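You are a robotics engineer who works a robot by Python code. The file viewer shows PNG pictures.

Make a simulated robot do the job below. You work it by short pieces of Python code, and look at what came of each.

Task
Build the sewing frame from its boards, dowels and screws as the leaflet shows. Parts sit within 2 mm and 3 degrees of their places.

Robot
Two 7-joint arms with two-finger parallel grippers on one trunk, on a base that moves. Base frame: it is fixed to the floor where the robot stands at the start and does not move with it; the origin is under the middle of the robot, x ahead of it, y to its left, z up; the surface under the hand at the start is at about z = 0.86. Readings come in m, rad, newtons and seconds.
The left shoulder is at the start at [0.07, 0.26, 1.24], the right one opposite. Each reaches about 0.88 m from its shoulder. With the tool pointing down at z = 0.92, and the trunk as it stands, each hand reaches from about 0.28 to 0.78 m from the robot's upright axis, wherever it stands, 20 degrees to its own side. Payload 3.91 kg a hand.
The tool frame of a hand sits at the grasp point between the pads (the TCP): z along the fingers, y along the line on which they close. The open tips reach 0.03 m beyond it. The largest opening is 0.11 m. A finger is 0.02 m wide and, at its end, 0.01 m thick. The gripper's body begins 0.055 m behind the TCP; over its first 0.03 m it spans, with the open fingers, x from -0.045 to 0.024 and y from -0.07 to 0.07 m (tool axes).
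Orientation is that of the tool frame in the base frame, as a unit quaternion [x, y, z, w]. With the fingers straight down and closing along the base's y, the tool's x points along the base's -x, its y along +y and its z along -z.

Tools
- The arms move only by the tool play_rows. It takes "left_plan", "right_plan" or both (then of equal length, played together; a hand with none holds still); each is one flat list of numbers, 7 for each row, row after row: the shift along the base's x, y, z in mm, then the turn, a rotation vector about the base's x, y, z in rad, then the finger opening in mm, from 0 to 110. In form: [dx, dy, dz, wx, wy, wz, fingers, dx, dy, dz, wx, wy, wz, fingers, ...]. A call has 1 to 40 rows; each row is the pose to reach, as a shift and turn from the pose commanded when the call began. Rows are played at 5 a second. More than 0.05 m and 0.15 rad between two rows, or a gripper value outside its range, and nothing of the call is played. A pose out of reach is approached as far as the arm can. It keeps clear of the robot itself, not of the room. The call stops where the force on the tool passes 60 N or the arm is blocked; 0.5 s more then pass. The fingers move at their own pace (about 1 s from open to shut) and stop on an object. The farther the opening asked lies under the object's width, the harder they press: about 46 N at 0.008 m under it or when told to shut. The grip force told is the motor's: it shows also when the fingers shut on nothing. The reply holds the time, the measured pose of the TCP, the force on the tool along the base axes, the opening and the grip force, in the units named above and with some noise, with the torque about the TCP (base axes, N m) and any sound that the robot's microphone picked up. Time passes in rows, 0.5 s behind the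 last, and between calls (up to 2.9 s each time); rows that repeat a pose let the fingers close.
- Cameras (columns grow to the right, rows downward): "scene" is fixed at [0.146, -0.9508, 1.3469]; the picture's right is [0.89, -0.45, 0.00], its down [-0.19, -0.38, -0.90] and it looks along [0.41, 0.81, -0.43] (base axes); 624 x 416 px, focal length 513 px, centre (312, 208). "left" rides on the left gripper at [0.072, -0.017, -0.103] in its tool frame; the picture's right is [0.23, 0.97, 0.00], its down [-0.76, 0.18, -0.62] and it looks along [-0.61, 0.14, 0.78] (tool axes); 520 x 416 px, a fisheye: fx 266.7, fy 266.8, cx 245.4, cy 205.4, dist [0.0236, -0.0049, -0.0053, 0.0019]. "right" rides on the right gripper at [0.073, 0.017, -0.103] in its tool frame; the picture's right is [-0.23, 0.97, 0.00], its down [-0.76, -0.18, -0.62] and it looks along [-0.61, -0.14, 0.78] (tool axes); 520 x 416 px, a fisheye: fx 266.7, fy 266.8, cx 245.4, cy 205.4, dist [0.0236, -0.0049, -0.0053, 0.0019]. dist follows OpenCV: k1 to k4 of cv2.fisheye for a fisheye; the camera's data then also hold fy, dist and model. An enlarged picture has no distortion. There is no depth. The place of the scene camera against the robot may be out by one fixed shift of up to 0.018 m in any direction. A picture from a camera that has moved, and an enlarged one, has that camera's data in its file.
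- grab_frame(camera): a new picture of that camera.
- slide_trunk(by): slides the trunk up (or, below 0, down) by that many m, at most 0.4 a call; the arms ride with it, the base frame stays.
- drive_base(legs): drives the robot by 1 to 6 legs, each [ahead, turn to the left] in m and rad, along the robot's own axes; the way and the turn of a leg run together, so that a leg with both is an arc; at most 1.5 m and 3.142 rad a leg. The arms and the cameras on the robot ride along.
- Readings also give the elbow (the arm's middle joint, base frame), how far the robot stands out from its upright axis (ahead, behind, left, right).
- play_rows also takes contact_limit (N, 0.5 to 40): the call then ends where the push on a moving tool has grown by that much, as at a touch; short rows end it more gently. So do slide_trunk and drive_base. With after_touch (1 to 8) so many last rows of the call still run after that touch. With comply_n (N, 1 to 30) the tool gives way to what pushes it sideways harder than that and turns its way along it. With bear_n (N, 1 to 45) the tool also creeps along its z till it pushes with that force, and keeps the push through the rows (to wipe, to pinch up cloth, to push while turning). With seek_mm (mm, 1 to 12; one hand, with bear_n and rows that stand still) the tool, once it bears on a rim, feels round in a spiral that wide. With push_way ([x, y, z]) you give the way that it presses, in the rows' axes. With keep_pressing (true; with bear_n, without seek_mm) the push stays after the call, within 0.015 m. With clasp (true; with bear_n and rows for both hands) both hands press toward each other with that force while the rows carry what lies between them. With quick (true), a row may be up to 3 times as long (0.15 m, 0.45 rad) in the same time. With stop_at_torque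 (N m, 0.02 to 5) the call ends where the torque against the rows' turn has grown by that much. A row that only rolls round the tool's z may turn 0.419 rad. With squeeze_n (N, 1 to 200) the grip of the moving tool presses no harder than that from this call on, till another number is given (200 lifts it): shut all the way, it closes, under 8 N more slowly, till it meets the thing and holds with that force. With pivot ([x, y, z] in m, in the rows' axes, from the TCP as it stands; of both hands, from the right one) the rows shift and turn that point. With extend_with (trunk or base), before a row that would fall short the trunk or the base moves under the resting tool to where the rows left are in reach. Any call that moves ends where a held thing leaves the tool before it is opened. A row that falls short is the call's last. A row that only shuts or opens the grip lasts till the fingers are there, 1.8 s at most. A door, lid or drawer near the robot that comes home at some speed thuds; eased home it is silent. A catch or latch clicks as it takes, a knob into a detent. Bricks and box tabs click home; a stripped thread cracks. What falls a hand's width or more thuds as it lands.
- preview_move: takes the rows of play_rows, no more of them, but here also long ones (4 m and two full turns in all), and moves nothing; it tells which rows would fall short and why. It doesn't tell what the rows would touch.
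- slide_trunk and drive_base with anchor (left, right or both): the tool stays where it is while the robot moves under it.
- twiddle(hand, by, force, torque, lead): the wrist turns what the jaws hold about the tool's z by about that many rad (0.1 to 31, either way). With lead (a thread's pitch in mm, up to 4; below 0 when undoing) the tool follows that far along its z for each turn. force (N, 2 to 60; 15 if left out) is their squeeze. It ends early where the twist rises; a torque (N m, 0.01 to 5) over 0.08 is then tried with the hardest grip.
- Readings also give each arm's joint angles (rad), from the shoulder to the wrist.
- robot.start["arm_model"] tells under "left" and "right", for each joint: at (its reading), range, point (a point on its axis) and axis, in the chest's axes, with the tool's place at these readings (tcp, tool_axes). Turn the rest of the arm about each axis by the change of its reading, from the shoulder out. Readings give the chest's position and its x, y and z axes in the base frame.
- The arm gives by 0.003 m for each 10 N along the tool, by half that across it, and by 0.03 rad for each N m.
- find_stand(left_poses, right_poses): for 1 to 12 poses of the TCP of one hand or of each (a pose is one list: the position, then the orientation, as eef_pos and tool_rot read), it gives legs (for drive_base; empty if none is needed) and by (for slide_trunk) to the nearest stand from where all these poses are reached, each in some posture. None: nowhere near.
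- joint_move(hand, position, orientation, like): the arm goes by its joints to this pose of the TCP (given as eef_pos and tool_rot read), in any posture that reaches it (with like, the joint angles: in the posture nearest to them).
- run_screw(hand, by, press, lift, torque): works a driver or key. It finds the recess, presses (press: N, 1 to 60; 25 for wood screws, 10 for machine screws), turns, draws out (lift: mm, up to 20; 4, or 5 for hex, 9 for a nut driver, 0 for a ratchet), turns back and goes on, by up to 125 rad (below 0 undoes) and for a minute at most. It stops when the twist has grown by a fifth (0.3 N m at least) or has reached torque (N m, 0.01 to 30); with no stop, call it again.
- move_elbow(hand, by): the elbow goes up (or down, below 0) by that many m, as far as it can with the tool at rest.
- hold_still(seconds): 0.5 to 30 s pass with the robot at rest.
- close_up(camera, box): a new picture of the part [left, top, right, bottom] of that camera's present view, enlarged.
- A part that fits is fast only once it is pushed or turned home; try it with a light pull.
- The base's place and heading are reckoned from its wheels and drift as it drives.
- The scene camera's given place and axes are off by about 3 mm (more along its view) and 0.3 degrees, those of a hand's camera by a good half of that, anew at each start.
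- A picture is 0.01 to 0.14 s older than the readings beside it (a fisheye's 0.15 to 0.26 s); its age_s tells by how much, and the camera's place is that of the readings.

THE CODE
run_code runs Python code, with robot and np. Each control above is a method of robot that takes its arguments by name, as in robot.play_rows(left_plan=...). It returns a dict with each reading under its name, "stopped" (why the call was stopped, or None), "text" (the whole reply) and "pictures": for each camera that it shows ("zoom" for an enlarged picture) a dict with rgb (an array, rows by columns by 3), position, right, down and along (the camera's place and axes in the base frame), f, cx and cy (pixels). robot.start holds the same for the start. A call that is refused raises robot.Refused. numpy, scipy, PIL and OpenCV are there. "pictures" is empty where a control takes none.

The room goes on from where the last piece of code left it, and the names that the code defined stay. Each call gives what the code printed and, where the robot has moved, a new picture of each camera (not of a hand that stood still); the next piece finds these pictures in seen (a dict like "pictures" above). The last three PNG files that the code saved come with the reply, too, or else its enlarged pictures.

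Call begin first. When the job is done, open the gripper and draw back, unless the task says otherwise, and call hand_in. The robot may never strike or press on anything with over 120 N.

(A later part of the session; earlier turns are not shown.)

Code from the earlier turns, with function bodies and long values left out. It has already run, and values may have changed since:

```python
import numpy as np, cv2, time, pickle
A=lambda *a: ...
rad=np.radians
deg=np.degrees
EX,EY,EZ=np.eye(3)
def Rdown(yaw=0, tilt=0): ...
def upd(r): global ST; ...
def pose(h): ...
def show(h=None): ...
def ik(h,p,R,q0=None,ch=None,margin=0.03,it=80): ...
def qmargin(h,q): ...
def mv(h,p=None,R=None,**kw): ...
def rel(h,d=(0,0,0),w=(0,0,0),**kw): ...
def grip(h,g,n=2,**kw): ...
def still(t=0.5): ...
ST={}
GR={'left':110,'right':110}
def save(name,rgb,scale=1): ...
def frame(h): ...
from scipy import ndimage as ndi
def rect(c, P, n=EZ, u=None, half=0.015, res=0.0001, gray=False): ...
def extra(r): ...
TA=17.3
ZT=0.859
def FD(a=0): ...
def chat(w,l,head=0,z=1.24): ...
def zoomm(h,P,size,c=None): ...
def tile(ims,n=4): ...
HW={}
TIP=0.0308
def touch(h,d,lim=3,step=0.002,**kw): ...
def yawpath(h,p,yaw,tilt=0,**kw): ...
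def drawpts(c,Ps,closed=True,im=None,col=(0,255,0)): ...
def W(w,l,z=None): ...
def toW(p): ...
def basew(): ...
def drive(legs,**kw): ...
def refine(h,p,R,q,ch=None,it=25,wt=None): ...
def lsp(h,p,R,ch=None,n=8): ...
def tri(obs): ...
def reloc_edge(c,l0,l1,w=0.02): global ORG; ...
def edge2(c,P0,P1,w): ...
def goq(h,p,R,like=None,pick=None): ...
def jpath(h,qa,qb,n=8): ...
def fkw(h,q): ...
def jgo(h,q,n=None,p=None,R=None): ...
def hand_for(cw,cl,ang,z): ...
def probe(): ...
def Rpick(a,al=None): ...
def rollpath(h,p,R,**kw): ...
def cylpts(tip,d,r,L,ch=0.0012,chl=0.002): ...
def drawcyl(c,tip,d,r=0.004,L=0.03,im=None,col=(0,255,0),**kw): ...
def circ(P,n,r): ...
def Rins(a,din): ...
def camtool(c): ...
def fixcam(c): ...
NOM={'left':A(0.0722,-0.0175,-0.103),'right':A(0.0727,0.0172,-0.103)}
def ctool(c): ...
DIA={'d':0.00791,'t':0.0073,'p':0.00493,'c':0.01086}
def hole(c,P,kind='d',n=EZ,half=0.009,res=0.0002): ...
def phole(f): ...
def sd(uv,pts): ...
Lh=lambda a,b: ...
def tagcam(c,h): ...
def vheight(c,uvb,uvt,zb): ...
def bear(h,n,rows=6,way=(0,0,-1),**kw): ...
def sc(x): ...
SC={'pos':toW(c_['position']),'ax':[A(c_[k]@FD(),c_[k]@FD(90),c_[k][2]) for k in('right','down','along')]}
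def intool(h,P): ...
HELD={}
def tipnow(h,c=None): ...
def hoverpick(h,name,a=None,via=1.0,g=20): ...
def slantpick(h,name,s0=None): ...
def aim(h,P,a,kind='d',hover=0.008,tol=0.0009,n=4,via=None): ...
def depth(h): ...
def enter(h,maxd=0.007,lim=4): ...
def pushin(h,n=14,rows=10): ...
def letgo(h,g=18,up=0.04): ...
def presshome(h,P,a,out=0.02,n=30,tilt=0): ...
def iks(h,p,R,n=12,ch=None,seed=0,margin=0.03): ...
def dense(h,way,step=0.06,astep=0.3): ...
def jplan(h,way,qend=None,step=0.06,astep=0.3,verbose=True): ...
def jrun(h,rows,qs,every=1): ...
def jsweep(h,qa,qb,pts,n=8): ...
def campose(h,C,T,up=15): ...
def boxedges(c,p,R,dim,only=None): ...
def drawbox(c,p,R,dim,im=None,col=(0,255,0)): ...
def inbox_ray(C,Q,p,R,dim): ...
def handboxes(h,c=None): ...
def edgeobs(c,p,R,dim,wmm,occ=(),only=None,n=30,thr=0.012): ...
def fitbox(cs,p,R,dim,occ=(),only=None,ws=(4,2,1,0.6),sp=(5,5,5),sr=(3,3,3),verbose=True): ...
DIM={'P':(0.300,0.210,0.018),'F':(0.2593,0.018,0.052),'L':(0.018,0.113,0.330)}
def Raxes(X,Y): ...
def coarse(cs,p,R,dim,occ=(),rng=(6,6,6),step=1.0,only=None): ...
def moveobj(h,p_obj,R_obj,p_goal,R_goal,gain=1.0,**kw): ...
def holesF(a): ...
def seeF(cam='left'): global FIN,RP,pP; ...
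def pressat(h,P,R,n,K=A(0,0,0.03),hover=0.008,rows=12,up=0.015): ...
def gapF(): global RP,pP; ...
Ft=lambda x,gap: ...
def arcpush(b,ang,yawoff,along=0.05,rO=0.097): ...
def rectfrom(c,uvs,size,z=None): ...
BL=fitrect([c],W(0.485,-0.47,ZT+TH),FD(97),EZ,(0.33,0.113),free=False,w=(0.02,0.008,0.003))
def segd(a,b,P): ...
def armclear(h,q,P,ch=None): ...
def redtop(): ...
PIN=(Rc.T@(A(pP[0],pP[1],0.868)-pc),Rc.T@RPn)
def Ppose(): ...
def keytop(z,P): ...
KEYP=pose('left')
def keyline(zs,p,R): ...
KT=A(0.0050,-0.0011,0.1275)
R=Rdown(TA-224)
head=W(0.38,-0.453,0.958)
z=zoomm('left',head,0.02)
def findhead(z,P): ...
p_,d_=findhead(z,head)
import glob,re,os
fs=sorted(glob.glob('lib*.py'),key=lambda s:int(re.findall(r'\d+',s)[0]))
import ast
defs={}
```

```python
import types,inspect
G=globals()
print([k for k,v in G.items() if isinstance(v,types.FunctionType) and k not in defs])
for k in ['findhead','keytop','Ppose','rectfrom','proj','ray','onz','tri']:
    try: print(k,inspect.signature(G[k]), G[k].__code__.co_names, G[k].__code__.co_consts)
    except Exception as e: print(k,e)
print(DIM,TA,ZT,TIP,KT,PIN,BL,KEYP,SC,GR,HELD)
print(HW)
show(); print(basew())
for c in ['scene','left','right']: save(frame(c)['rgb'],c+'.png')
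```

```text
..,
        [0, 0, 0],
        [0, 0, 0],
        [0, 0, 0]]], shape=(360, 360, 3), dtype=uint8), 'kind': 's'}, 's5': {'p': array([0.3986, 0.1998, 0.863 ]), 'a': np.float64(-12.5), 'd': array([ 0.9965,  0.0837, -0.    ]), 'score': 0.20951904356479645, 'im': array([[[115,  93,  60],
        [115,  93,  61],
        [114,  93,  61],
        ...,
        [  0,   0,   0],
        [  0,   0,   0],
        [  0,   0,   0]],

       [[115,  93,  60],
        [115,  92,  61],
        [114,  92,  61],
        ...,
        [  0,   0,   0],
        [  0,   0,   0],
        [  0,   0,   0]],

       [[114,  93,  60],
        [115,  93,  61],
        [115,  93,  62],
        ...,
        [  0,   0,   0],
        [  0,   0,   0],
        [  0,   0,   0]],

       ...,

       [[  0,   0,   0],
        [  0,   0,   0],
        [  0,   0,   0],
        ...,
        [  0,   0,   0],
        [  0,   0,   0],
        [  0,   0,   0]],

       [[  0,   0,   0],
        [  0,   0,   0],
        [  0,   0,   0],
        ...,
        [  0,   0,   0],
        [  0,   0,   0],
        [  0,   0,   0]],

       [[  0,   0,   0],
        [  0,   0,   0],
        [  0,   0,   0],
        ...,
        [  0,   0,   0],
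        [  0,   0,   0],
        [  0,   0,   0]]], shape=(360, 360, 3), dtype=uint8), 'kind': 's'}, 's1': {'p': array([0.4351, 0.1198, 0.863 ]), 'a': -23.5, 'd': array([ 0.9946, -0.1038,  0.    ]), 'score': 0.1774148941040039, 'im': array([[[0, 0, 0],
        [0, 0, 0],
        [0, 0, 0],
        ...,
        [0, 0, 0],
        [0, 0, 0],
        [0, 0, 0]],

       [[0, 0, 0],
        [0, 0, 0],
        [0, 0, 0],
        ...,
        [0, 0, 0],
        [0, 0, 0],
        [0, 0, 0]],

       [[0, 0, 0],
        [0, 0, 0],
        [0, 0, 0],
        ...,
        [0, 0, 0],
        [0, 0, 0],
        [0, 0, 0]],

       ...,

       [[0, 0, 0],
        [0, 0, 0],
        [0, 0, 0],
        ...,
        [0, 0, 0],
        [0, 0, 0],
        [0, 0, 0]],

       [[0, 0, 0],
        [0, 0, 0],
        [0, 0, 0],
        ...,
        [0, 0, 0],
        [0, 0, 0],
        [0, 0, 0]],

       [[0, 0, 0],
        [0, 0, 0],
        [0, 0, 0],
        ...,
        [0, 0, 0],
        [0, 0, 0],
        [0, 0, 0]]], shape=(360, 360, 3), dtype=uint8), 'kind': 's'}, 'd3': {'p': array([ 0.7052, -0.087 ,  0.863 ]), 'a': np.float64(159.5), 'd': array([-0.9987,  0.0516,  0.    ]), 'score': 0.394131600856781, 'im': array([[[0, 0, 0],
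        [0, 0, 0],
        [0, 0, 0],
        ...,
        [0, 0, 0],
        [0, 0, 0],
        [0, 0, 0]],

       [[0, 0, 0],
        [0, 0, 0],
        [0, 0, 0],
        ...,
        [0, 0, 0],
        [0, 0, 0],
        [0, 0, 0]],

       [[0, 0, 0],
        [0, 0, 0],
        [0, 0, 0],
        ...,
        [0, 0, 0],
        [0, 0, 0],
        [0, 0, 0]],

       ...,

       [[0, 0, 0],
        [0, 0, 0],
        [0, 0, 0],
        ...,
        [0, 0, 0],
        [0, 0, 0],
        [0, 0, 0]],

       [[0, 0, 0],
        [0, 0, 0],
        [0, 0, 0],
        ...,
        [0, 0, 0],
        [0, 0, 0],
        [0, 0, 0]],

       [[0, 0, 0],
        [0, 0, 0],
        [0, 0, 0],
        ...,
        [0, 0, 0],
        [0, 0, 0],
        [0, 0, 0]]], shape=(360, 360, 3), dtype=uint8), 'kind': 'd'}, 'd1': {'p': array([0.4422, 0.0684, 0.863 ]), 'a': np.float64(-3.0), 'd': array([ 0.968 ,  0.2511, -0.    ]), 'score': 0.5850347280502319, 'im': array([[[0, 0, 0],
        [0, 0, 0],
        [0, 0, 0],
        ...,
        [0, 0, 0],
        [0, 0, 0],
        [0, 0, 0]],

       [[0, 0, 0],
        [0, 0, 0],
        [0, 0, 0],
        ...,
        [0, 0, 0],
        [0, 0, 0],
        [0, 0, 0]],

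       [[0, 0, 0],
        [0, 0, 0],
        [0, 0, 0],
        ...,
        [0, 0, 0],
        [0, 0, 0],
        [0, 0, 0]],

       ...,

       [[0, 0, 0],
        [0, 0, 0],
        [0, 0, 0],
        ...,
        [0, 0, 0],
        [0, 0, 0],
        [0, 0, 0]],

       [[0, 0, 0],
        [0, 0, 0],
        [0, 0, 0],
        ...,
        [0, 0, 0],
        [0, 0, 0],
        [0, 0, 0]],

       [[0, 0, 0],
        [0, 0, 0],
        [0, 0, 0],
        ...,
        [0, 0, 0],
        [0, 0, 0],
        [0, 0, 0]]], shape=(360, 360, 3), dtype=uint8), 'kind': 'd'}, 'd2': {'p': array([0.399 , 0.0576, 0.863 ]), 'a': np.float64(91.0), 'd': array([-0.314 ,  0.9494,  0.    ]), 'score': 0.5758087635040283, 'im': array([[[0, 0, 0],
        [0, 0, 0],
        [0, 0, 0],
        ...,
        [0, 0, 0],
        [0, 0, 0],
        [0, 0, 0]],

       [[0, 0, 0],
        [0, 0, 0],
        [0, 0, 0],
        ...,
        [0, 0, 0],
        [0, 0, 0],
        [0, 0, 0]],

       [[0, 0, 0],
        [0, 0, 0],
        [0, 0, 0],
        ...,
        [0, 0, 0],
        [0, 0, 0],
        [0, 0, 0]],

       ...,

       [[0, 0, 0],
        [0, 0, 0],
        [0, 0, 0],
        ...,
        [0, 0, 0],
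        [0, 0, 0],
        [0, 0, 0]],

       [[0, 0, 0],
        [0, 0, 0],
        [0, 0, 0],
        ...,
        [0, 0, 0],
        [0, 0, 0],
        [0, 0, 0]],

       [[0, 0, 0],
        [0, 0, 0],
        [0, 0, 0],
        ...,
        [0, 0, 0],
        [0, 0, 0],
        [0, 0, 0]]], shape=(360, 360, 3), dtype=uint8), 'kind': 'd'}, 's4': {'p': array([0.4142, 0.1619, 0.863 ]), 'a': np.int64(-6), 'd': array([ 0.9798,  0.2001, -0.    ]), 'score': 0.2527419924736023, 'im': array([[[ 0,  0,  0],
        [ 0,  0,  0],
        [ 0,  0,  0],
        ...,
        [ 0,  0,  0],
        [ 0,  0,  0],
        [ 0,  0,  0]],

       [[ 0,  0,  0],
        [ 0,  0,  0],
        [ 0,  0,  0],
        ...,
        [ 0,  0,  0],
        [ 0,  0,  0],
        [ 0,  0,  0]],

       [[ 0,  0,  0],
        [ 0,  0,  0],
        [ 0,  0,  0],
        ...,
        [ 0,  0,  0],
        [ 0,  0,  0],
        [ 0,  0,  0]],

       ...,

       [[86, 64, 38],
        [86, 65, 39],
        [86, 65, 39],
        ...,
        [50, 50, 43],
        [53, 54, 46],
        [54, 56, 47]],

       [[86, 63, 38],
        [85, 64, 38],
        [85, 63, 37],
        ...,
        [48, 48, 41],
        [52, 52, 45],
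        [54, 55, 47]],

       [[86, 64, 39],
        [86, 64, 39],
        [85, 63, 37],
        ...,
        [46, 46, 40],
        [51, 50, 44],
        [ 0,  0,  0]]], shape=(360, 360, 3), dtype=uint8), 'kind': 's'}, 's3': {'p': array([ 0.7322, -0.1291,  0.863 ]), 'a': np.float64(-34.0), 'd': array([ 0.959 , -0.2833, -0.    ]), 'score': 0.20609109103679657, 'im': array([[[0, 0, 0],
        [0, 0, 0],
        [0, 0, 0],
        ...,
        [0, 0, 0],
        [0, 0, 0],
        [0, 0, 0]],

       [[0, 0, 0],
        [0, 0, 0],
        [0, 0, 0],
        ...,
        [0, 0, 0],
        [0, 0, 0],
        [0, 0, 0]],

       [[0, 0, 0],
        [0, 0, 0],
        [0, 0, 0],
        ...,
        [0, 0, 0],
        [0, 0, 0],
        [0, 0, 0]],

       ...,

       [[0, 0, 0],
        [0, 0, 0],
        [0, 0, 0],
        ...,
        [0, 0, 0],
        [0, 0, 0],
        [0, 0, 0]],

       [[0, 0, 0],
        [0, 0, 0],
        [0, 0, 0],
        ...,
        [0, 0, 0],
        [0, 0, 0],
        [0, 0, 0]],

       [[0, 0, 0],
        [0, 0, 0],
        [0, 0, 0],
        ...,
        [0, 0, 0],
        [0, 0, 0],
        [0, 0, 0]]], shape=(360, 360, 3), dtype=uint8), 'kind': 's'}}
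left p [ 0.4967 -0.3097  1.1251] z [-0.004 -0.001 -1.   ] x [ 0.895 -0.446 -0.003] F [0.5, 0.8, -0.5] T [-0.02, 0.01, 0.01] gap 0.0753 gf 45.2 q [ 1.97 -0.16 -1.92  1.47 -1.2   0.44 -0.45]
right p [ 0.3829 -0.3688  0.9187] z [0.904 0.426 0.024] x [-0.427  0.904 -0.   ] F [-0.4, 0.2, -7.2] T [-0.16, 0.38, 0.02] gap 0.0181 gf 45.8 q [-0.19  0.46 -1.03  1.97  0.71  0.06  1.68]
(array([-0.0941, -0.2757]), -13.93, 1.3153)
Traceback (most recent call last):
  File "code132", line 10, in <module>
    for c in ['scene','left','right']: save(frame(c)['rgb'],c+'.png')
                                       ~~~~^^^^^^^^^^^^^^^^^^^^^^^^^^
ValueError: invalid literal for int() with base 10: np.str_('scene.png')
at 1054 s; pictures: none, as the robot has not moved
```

```python
for n in HW: HW[n].pop('im',None)
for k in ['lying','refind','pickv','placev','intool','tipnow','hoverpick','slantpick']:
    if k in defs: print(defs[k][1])
```

```text
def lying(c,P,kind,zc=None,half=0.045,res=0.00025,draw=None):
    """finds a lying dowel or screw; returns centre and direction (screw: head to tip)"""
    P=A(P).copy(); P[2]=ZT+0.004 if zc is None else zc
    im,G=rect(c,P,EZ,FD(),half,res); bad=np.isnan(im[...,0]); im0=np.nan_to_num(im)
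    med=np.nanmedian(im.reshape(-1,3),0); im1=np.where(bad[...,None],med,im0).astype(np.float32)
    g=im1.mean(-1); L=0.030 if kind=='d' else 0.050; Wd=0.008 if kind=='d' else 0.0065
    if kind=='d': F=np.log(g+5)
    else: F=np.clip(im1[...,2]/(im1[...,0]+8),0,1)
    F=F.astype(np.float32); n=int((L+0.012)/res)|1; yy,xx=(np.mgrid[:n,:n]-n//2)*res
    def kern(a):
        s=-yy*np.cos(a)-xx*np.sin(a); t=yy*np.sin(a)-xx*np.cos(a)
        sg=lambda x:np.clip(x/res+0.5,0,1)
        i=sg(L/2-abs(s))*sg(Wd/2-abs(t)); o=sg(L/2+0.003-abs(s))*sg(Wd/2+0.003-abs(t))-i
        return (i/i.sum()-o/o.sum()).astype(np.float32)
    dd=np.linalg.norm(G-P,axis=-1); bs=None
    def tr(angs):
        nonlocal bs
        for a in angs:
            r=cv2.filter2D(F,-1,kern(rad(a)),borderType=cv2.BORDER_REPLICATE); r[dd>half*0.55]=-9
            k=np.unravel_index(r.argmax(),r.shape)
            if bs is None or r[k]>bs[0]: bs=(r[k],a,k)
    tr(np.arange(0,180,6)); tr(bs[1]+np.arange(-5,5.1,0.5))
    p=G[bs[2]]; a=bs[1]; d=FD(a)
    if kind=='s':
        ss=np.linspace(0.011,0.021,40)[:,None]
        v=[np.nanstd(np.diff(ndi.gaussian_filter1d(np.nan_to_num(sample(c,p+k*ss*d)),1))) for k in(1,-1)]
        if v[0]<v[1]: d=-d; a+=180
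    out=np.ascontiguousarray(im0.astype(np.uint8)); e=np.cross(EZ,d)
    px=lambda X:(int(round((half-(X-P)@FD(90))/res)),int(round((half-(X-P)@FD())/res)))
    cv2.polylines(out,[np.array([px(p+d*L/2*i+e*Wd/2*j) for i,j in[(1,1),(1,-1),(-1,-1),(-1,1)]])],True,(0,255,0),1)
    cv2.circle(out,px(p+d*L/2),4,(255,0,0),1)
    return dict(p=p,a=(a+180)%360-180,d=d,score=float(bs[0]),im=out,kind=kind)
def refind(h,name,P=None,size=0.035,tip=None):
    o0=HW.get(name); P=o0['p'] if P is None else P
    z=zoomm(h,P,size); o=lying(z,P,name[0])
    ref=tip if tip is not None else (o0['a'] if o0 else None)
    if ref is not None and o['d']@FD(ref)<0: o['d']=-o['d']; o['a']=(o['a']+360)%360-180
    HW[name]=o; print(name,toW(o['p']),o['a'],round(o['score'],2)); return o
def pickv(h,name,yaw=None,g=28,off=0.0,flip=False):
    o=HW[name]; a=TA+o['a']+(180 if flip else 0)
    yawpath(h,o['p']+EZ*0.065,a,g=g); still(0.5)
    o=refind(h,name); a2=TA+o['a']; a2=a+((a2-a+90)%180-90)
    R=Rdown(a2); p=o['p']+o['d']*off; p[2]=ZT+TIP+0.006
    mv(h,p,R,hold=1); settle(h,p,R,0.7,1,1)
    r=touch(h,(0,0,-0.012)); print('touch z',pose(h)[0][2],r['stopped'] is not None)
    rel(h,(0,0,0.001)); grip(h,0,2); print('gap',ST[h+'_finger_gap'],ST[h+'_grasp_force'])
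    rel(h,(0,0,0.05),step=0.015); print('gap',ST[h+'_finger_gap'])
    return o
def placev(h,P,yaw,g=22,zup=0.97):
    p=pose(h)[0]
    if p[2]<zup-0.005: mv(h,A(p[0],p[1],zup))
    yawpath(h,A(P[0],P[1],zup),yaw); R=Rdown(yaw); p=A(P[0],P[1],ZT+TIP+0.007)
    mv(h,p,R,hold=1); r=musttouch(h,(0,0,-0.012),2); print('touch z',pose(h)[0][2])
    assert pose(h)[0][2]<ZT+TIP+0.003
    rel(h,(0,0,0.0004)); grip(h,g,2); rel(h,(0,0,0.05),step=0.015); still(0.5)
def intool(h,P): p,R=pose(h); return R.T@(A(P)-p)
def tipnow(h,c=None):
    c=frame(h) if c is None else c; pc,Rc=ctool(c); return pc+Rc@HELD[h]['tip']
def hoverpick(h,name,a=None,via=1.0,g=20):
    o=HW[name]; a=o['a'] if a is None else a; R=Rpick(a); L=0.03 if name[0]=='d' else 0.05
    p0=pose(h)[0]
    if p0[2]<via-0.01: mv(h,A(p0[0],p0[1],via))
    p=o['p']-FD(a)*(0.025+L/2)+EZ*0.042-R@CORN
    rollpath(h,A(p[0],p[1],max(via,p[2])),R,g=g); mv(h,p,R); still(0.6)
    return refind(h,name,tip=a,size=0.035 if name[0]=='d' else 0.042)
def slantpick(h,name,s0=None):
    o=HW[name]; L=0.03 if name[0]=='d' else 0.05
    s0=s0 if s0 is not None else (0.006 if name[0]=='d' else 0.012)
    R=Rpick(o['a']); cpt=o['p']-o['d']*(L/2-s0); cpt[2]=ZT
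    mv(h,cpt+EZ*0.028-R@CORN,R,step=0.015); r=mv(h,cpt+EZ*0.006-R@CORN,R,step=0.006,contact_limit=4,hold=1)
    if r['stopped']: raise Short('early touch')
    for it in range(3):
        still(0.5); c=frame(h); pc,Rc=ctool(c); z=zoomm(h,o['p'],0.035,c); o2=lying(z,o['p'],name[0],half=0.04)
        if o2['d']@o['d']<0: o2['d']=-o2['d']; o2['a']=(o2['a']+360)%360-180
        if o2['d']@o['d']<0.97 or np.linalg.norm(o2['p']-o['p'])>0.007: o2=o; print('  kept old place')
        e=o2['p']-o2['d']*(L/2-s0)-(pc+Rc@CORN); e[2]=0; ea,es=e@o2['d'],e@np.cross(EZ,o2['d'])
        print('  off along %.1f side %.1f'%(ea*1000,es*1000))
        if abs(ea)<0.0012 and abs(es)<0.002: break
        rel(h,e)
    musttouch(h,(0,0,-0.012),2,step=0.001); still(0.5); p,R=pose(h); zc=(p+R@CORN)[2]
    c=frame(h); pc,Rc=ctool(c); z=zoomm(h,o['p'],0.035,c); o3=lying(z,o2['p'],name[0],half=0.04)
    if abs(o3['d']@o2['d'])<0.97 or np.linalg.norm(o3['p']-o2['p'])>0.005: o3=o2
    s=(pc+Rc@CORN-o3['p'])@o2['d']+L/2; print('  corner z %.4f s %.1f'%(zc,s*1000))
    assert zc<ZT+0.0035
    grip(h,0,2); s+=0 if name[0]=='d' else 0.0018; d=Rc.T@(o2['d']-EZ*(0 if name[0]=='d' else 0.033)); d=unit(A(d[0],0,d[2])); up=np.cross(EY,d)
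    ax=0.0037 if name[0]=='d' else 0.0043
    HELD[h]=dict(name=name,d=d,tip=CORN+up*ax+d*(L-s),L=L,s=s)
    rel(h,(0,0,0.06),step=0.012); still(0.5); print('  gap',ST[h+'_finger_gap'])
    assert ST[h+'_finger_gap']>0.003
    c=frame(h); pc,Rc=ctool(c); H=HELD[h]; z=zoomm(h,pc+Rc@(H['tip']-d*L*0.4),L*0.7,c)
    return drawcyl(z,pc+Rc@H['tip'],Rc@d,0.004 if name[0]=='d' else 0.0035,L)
at 1054 s; pictures: none, as the robot has not moved
```

```python
print([k for k,v in G.items() if isinstance(v,types.FunctionType) and k not in defs])
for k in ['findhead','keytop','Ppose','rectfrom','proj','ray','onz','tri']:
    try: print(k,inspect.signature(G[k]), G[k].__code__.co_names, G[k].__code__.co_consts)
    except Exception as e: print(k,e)
print(DIM,TA,ZT,TIP,KT,PIN,BL,KEYP,SC,GR,HELD,NOM,DIA)
for c in ['scene','left','right']: save(c+'.png',frame(c)['rgb'])
```

```text
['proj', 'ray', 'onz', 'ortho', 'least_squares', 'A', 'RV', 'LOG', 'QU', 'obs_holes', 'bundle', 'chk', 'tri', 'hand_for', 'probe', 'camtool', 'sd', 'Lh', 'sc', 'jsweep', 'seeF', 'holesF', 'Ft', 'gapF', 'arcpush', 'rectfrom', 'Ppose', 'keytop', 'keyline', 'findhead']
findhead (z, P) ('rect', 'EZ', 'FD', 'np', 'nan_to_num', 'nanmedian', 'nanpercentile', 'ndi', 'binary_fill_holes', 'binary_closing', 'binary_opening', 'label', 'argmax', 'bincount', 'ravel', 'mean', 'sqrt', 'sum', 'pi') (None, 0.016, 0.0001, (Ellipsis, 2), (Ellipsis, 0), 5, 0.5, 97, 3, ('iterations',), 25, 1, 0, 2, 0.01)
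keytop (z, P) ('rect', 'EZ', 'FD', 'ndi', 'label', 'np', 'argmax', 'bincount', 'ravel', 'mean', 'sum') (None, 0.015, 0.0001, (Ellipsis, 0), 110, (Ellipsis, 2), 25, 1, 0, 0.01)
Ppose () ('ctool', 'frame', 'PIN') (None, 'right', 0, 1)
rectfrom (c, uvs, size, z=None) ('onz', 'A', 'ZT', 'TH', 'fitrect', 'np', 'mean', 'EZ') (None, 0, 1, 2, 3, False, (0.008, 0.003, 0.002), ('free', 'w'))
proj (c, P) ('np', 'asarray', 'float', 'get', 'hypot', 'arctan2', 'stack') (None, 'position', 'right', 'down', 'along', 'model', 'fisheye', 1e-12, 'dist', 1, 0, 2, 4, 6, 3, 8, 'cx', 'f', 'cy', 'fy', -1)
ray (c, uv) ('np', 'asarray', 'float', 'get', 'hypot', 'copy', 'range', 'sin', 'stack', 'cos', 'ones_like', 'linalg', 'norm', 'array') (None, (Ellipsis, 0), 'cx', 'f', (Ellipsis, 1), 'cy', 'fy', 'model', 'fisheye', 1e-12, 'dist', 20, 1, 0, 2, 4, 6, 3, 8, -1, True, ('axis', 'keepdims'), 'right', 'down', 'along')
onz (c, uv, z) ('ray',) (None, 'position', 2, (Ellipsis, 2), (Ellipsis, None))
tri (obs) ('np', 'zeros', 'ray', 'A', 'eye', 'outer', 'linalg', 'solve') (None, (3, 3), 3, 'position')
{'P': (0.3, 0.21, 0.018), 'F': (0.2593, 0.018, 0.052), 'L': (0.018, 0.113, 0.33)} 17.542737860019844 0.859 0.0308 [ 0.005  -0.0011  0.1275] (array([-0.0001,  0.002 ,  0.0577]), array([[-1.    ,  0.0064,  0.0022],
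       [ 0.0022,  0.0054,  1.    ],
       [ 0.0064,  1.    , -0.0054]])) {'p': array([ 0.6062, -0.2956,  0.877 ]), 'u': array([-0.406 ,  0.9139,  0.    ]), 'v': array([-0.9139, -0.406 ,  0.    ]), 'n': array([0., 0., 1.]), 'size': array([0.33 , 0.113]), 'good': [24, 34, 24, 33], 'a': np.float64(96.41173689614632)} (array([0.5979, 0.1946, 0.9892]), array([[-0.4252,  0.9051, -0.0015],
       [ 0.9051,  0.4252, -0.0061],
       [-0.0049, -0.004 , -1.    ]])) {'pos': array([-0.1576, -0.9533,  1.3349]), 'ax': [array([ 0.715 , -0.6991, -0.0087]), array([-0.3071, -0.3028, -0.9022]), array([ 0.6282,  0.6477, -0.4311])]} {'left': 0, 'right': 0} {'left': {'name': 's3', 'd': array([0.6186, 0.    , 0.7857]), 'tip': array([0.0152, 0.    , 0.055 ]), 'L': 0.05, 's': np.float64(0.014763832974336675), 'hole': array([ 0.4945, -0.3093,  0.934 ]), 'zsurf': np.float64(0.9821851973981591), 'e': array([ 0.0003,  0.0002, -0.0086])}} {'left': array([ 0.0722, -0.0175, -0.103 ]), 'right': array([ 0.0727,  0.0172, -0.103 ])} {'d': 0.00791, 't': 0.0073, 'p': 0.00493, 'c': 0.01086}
at 1054 s; pictures: scene.png, left.png, right.png
```

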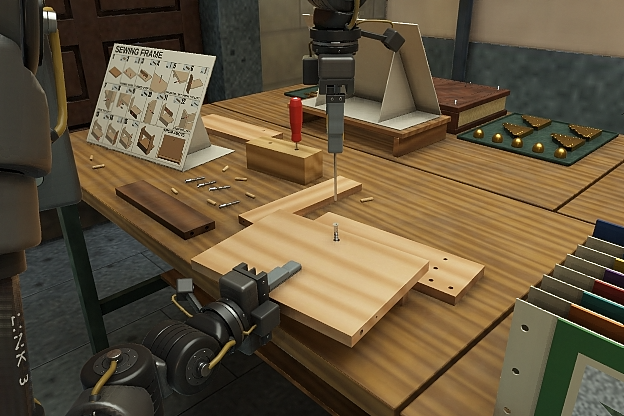

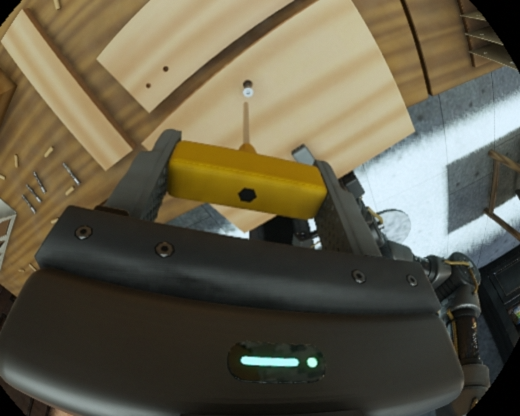

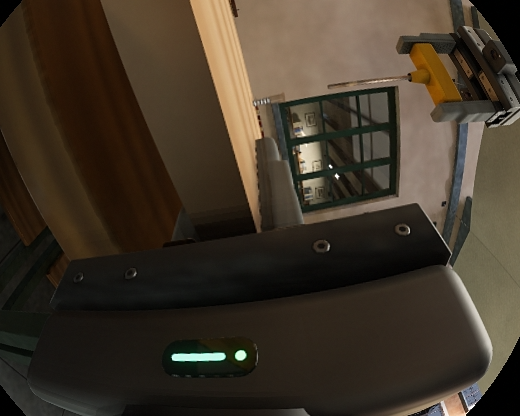

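```python
print(toW(head), toW(p_))
KT=A(0.004,-0.0011,0.1275)
def ktip(c=None):
    pc,Rc=ctool(c if c is not None else frame('left')); return pc+Rc@KT
def keyview(P,cams=('left','right','scene'),size=0.02):
    ims=[];zs={}
    t=ktip()
    for cn in cams:
        z=zoomm(cn,P+EZ*0.003,size if cn!='scene' else 0.03); zs[cn]=z
        im=drawpts(z,circ(P,EZ,0.005)); im=drawpts(z,circ(t,EZ,0.002),im=im,col=(255,0,0))
        ims.append(cv2.resize(im,(420,420)))
    save('kv.png',tile(ims,3)); print('tip-head',(toW(t)-toW(P))*1000); return zs
z=zoomm('left',head,0.02); p_,dia=findhead(z,head); print(toW(p_),dia)
head=p_.copy()
p,R=pose('left'); t=ktip(); d=head+EZ*0.012-t
mv('left',p+d,R,step=0.01,hold=1); still(0.6)
zs=keyview(head)
```

```text
[ 0.38  -0.453  0.958] [ 0.3768 -0.4552  0.958 ]
[ 0.3768 -0.4552  0.958 ] 9.685674455405096
tip-head [ 0.0967  0.8175 11.2238]
at 1055 s; pictures: scene, left, kv.png
```

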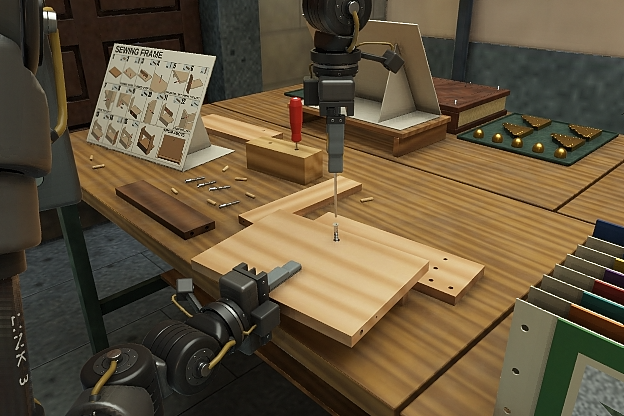

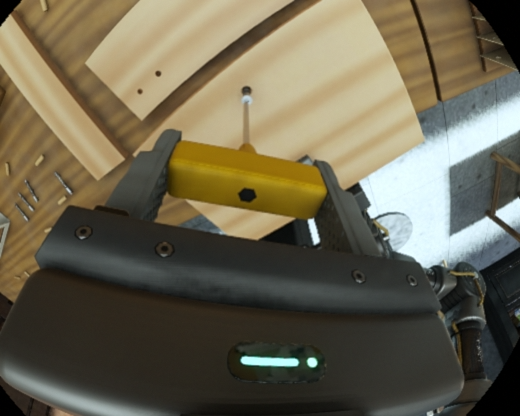

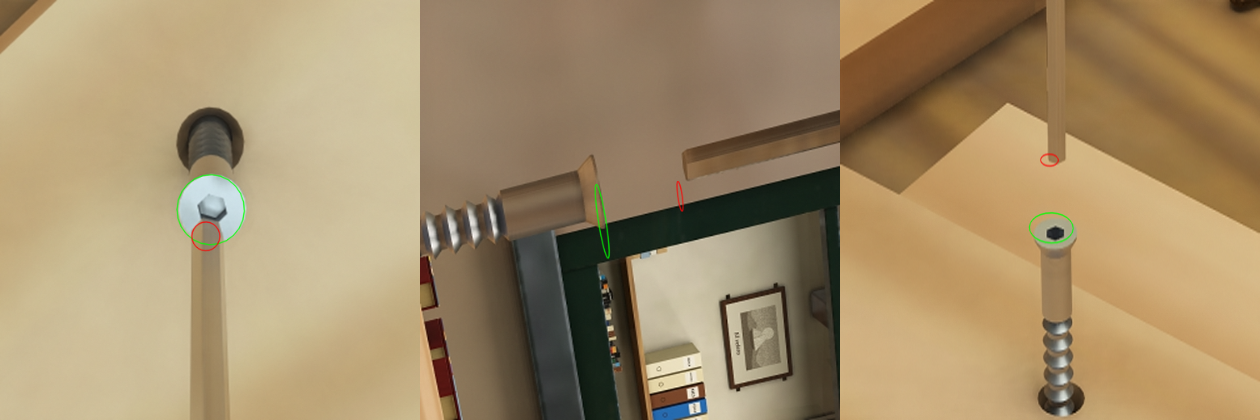

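```python
rel('left',(0,0,-0.006),step=0.003,hold=1); still(0.5)
z0=pose('left')[0][2]; print(toW(ktip()))
r=upd(robot.run_screw(hand='left',by=80,press=20,lift=5,torque=2.0))
print(r['text']); print('dz',(pose('left')[0][2]-z0)*1000)
zs=keyview(head-EZ*0.01)
```

```text
[ 0.3776 -0.4555  0.9642]
t: 1113.9
left_eef_pos: [0.5012, -0.3141, 1.0824]
left_tool_rot: [0.928, -0.372, -0.018, -0.004]
left_force: [-0.1, -0.9, -1.3]
left_wrist_torque: [-0.04, 0.06, 0.03]
left_finger_gap: 0.0753
left_grasp_force: 45.8
left_joint angles: [2.096, -0.312, -2.335, 1.491, -0.672, 0.597, -0.532]
left_elbow: [0.379, -0.144, 1.4766]
right_eef_pos: [0.3827, -0.3691, 0.9185]
right_tool_rot: [0.373, 0.589, 0.605, 0.383]
right_force: [-1.0, -0.3, -7.9]
right_wrist_torque: [-0.15, 0.38, 0.05]
right_finger_gap: 0.0181
right_grasp_force: 46.0
right_joint angles: [-0.194, 0.456, -1.026, 1.96, 0.709, 0.065, 1.681]
right_elbow: [0.044, -0.6907, 0.9715]
trunk travel left (down, up): [-0.828, 0.112]
robot x, y, heading: [-0.0025, -0.286, 0.063]
stands out: [0.589, 0.284, 0.331, 0.479]
chest position: [0.0015, -0.2883, 1.319]
chest axes: [[0.9981, 0.0624, -0.0007], [-0.0624, 0.9981, 0.0004], [0.0007, -0.0004, 1.0]]
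turned: 10.734
dz -8.599999999999941
tip-head [-0.319   0.2767  7.2431]
at 1114 s; pictures: scene, left, kv.png
```

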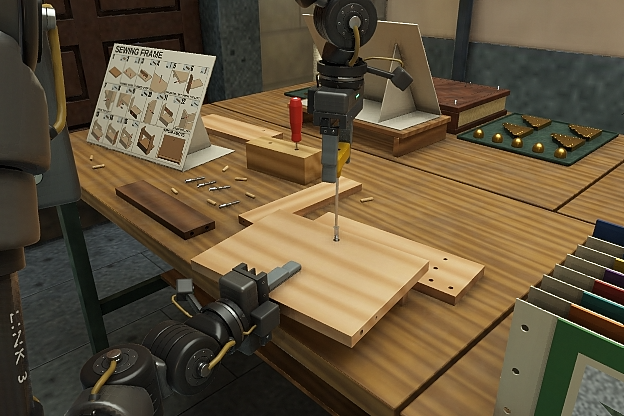

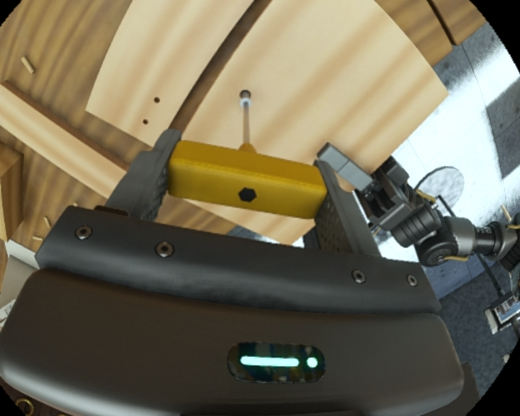

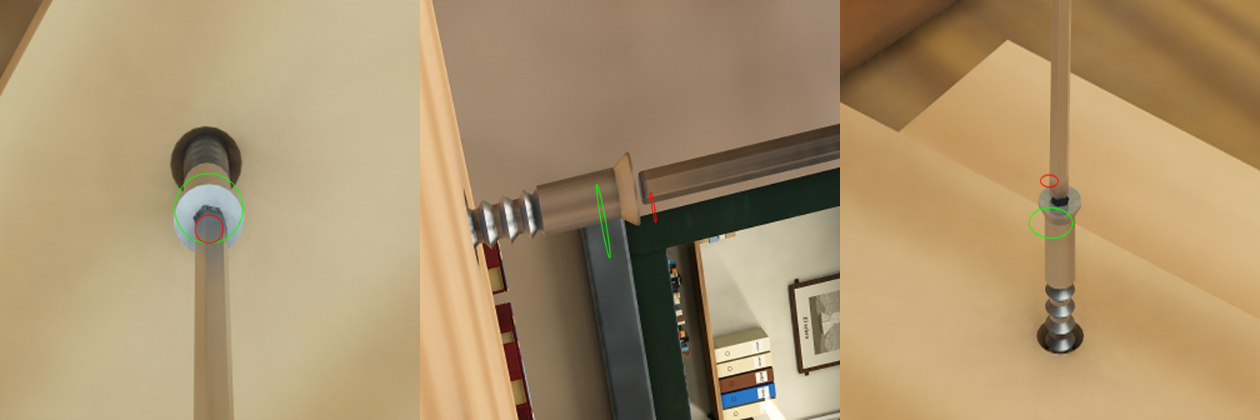

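```python
import time
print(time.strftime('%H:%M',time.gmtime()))
def screwround(R,up=0.004,press=20,torque=2.0,by=80,xy=None):
    h='left'; p,Rn=pose(h); t=p+Rn@KT
    mv(h,p+EZ*up,Rn,step=0.004,quiet=True)
    t=t+EZ*up
    if xy is not None: t[:2]=xy[:2]
    mv(h,t-R@KT,R,hold=1,astep=0.1,quiet=True); still(0.5)
    z0=pose(h)[0][2]
    r=upd(robot.run_screw(hand=h,by=by,press=press,lift=5,torque=torque))
    p,Rn=pose(h)
    print('round:',extra(r),'| stopped',r['stopped'],'| tip',toW(p+Rn@KT).round(4),'lean',round(deg(np.arccos(-Rn[2,2])),1),'F',ST[h+'_force'],'T',ST[h+'_wrist_torque'],'gap',ST[h+'_finger_gap'])
    return r
RK=Rdown(TA-224)
for i in range(2):
    r=screwround(RK)
    if r['stopped']: break
t=ktip(); zs=keyview(t-EZ*0.003)
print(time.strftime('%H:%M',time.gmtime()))
```

```text
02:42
round: turned: 12.671 | stopped None | tip [ 0.377  -0.4538  0.9496] lean 2.1 F [-0.5, -0.8, -1.8] T [-0.03, 0.02, -0.02] gap 0.0753
round: turned: 4.52 | stopped None | tip [ 0.3776 -0.4526  0.9471] lean 2.9 F [-0.4, 0.6, -0.5] T [-0.02, 0.0, -0.03] gap 0.0753
tip-head [0. 0. 3.]
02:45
at 1224 s; pictures: scene, left, kv.png
```

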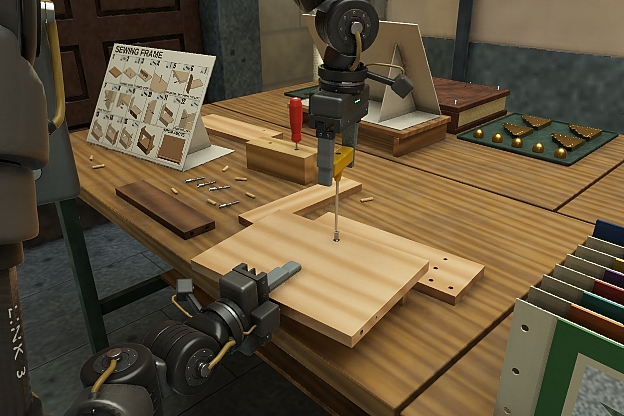

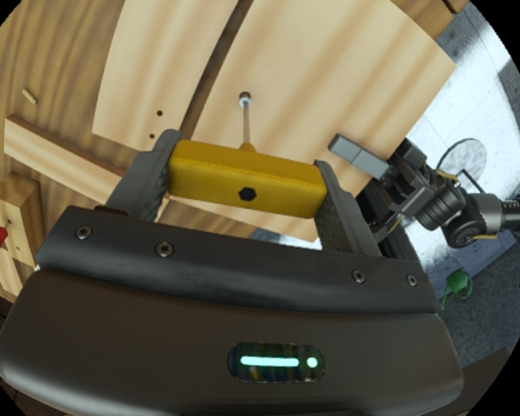

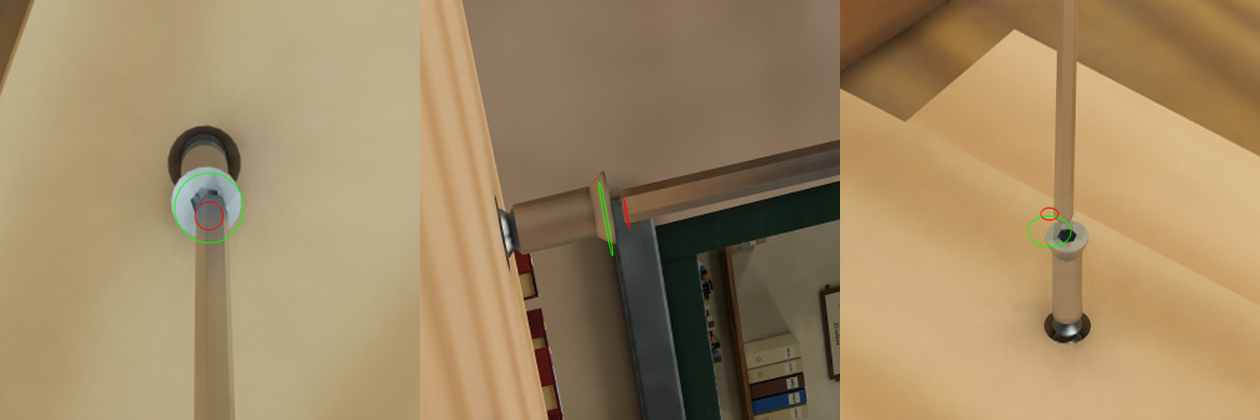

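```python
for i in range(3):
    r=screwround(RK,xy=head)
    if r['stopped']: break
t=ktip(); zs=keyview(t-EZ*0.003); show()
```

```text
round: turned: 12.793 | stopped None | tip [ 0.3788 -0.4532  0.9432] lean 2.0 F [0.5, 0.4, -0.7] T [-0.01, 0.04, -0.01] gap 0.0753
round: turned: 5.393 | stopped None | tip [ 0.3776 -0.4528  0.9371] lean 2.8 F [0.1, 0.6, 0.4] T [-0.04, -0.01, 0.0] gap 0.0753
round: turned: 9.46 | stopped None | tip [ 0.377  -0.4533  0.9346] lean 3.0 F [-0.7, -0.2, -0.5] T [0.03, 0.02, -0.02] gap 0.0753
tip-head [0. 0. 3.]
left p [ 0.5019 -0.3151  1.0621] z [-0.034  0.039 -0.999] x [ 0.387 -0.921 -0.049] F [-0.7, -0.2, -0.5] T [0.03, 0.02, -0.02] gap 0.0753 gf 46.4 q [ 2.04 -0.34 -2.35  1.46 -0.69  0.57 -0.96]
right p [ 0.3827 -0.3691  0.9186] z [0.903 0.429 0.025] x [-0.429  0.903  0.001] F [-1.0, -0.4, -7.9] T [-0.16, 0.43, 0.03] gap 0.0181 gf 46.4 q [-0.19  0.45 -1.03  1.95  0.71  0.07  1.69]
at 1398 s; pictures: scene, left, kv.png
```

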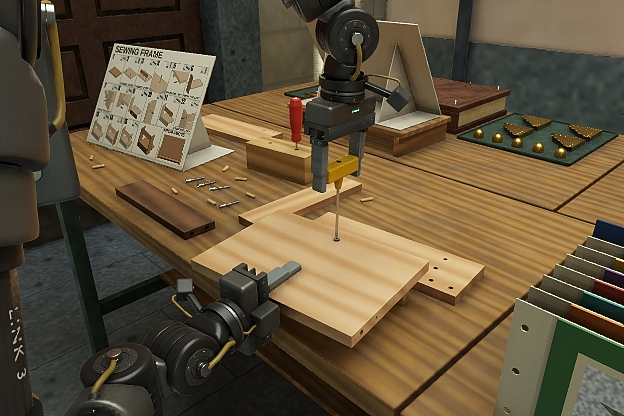

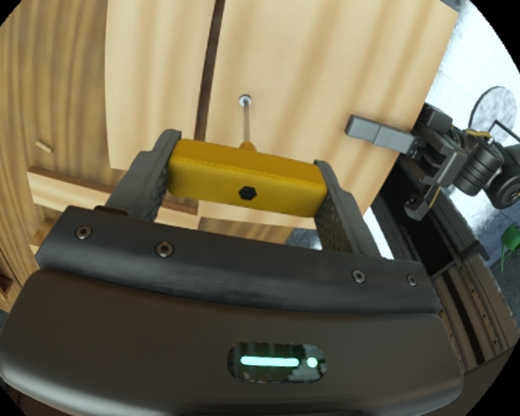

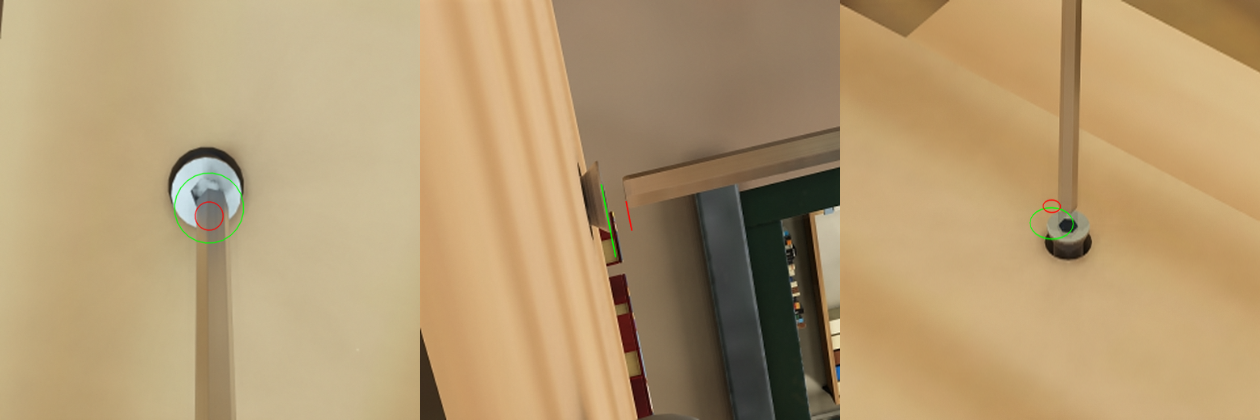

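```python
r=screwround(RK,xy=head,up=0.002)
print(r['text'])
t=ktip(); zs=keyview(t-EZ*0.003); show()
```

```text
round: turned: 6.72 | stopped: the twist has grown | stopped the twist has grown | tip [ 0.3782 -0.4566  0.926 ] lean 2.9 F [-1.9, 1.4, 1.4] T [0.14, 0.14, -0.02] gap 0.0753
t: 1442.3
left_eef_pos: [0.5045, -0.3149, 1.0535]
left_tool_rot: [0.942, 0.334, -0.023, 0.011]
left_force: [-1.9, 1.4, 1.4]
left_wrist_torque: [0.14, 0.14, -0.02]
left_finger_gap: 0.0753
left_grasp_force: 46.7
left_joint angles: [1.772, -0.161, -1.915, 1.389, -1.197, 0.297, 0.618]
left_elbow: [0.4241, -0.0921, 1.3822]
right_eef_pos: [0.3842, -0.3684, 0.918]
right_tool_rot: [0.375, 0.588, 0.604, 0.385]
right_force: [2.2, 1.6, -8.5]
right_wrist_torque: [-0.11, 0.32, -0.12]
right_finger_gap: 0.0181
right_grasp_force: 46.4
right_joint angles: [-0.194, 0.452, -1.025, 1.95, 0.712, 0.072, 1.682]
right_elbow: [0.0455, -0.6873, 0.9712]
trunk travel left (down, up): [-0.831, 0.109]
robot x, y, heading: [-0.0025, -0.286, 0.063]
stands out: [0.578, 0.284, 0.325, 0.477]
chest position: [0.0025, -0.2881, 1.3213]
chest axes: [[0.9981, 0.0621, -0.0011], [-0.0621, 0.9981, 0.0004], [0.0012, -0.0003, 1.0]]
turned: 6.72
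stopped: the twist has grown
tip-head [0. 0. 3.]
left p [ 0.5045 -0.3149  1.0535] z [-0.036 -0.036 -0.999] x [ 0.776  0.629 -0.051] F [-1.9, 1.4, 1.4] T [0.14, 0.14, -0.02] gap 0.0753 gf 46.7 q [ 1.77 -0.16 -1.92  1.39 -1.2   0.3   0.62]
right p [ 0.3842 -0.3684  0.918 ] z [0.906 0.422 0.027] x [-0.422  0.907  0.   ] F [2.2, 1.6, -8.5] T [-0.11, 0.32, -0.12] gap 0.0181 gf 46.4 q [-0.19  0.45 -1.02  1.95  0.71  0.07  1.68]
at 1442 s; pictures: scene, left, kv.png
```

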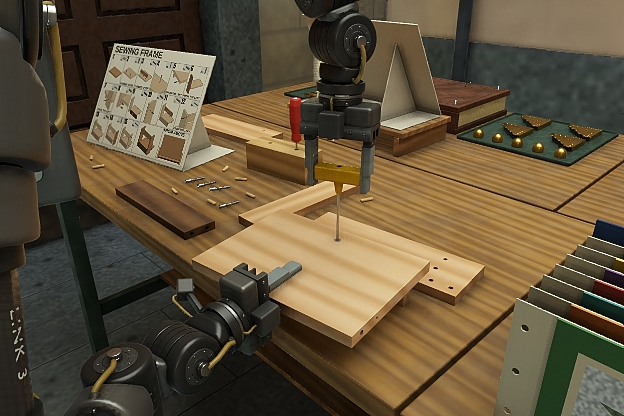

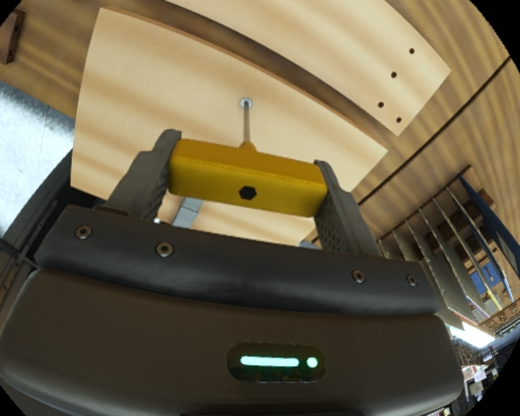

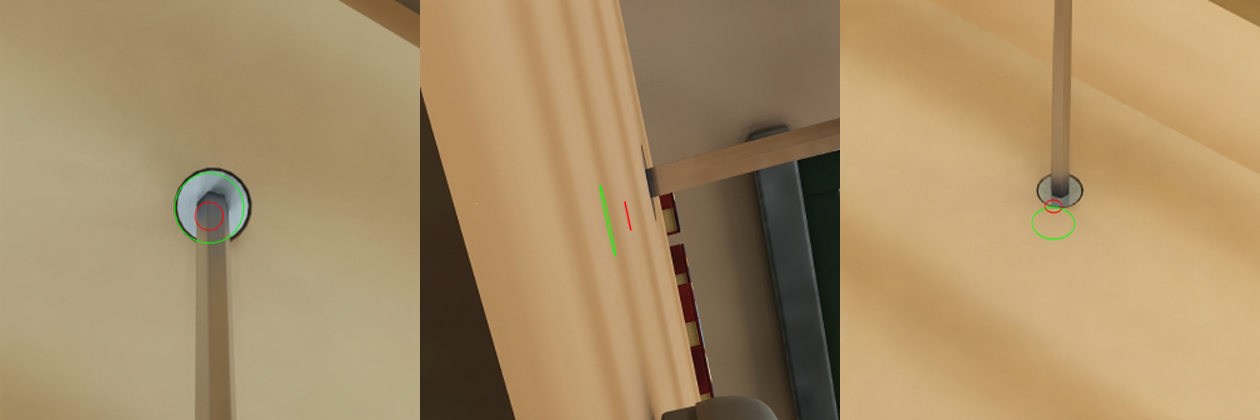

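```python
p,R=pose('left')
mv('left',p-R[:,2]*0.012,R,step=0.003); rel('left',(0,0,0.04),step=0.015); still(0.5)
z=zoomm('left',W(0.377,-0.455,0.929),0.015); save('a.png',z['rgb'])
RKH=Rdown(TA+7.6-90)
yawpath('left',W(0.45,-0.2,1.12),TA-110)
yawpath('left',W(0.53,0.0,1.12),TA+7.6-90)
KH=W(0.621,0.004,0.925)
mv('left',KH+EZ*0.035-RKH@KT,RKH,hold=1); still(0.6)
zs=keyview(KH,('left','scene'),0.025); show('left')
```

```text
tip-head [-0.4235 -2.0446 35.6101]
left p [0.5998 0.1931 1.0889] z [-0.003 -0.005 -1.   ] x [-0.428  0.904 -0.003] F [-0.9, 0.6, -0.9] T [-0.02, 0.0, 0.02] gap 0.0753 gf 46.2 q [ 1.88  0.6  -2.26  1.06 -1.24  0.47  0.83]
at 1452 s; pictures: scene, left, a.png, kv.png
```

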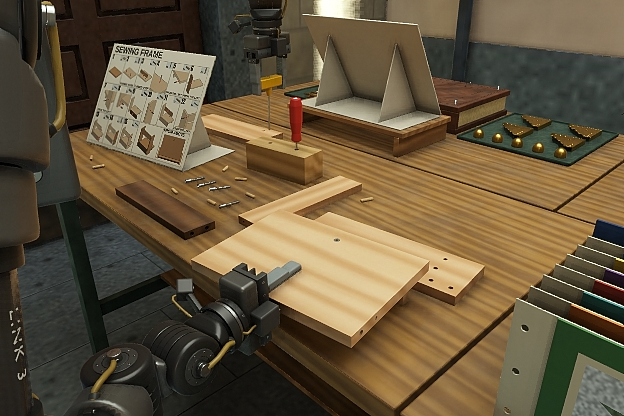

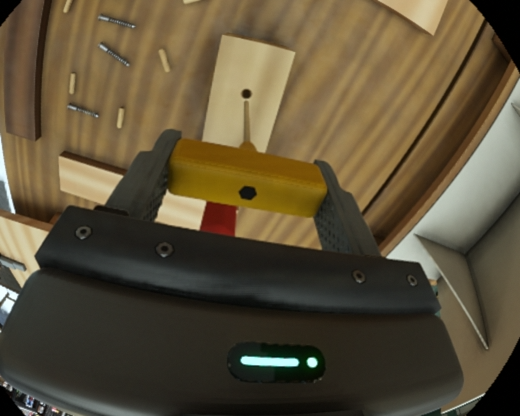

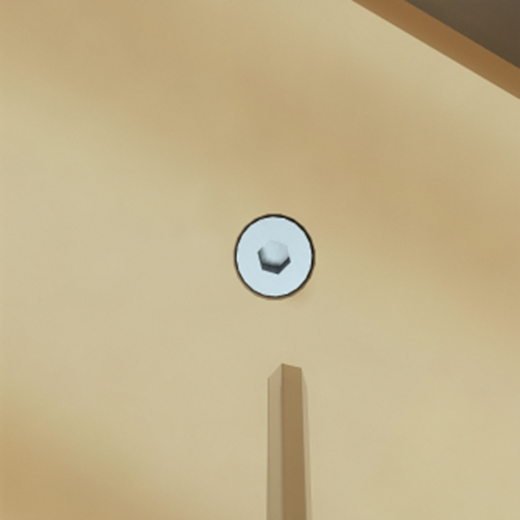

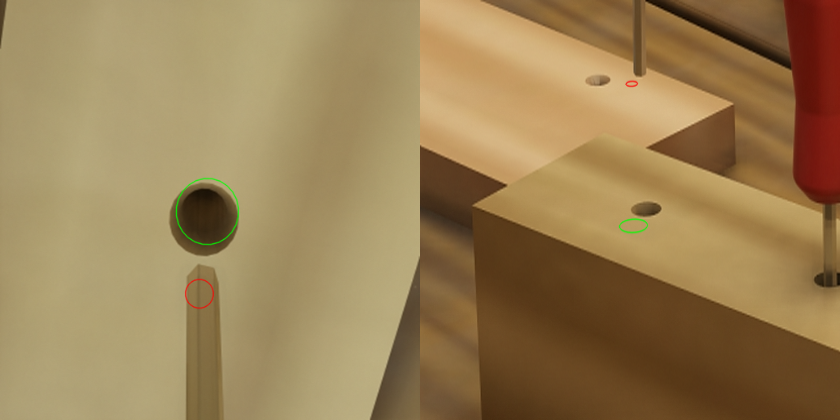

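```python
f=hole(zs['left'],KH,'c'); phole(f)
KH=f['p'].copy(); KH[2]=0.927
t=ktip(); rel('left',KH+EZ*0.008-t,step=0.01,hold=1); still(0.6)
zs=keyview(KH,('left','scene'),0.02); phole(hole(zs['left'],KH,'c'))
```

```text
hole [0.6209 0.0027 0.925 ] by size [0.6205 0.0038 0.9297] dia 11.056 score 1.0 res 0.004
tip-head [2.6343 0.7118 8.4647]
hole [0.6231 0.0039 0.927 ] by size [0.6228 0.0046 0.9295] dia 10.975 score 0.88 res 0.059
at 1453 s; pictures: scene, left, kv.png
```

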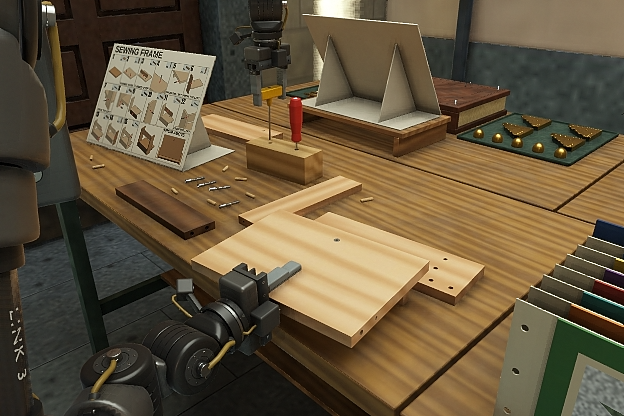

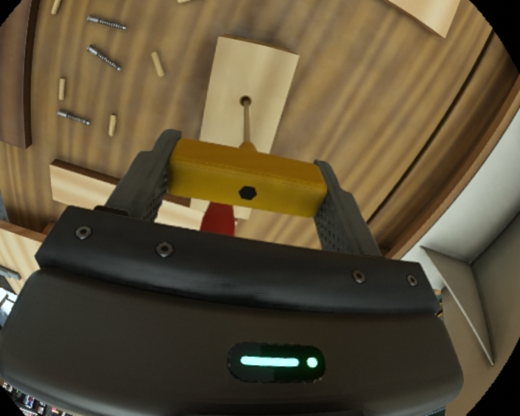

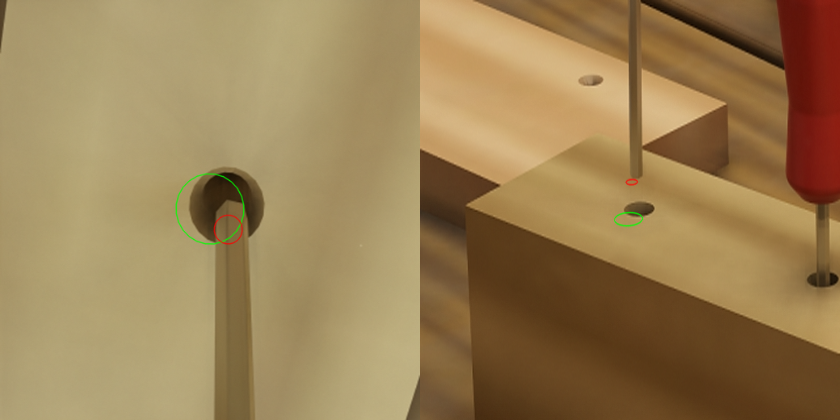

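```python
p,R=pose('left')
r=touch('left',(0,0,0.985-p[2]),4,step=0.003); still(0.5); print(r['stopped'],toW(pose('left')[0]),ST['left_mean force'])
if pose('left')[0][2]<0.994:
    grip('left',100,2); rel('left',(0,0,0.06),step=0.015); still(0.5)
    KEYP2=(toW(p),TA)
z=zoomm('scene',W(0.62,0,0.96),0.08); save('a.png',z['rgb'])
```

```text
stopped in row 26 (left hand): the force on the tool changed by as much as was asked; the commanded pose now lies on the row's line, as far along as the tool got [0.6236 0.0002 0.9917] [0.44, -0.23, -0.98]
at 1462 s; pictures: scene, left, a.png
```

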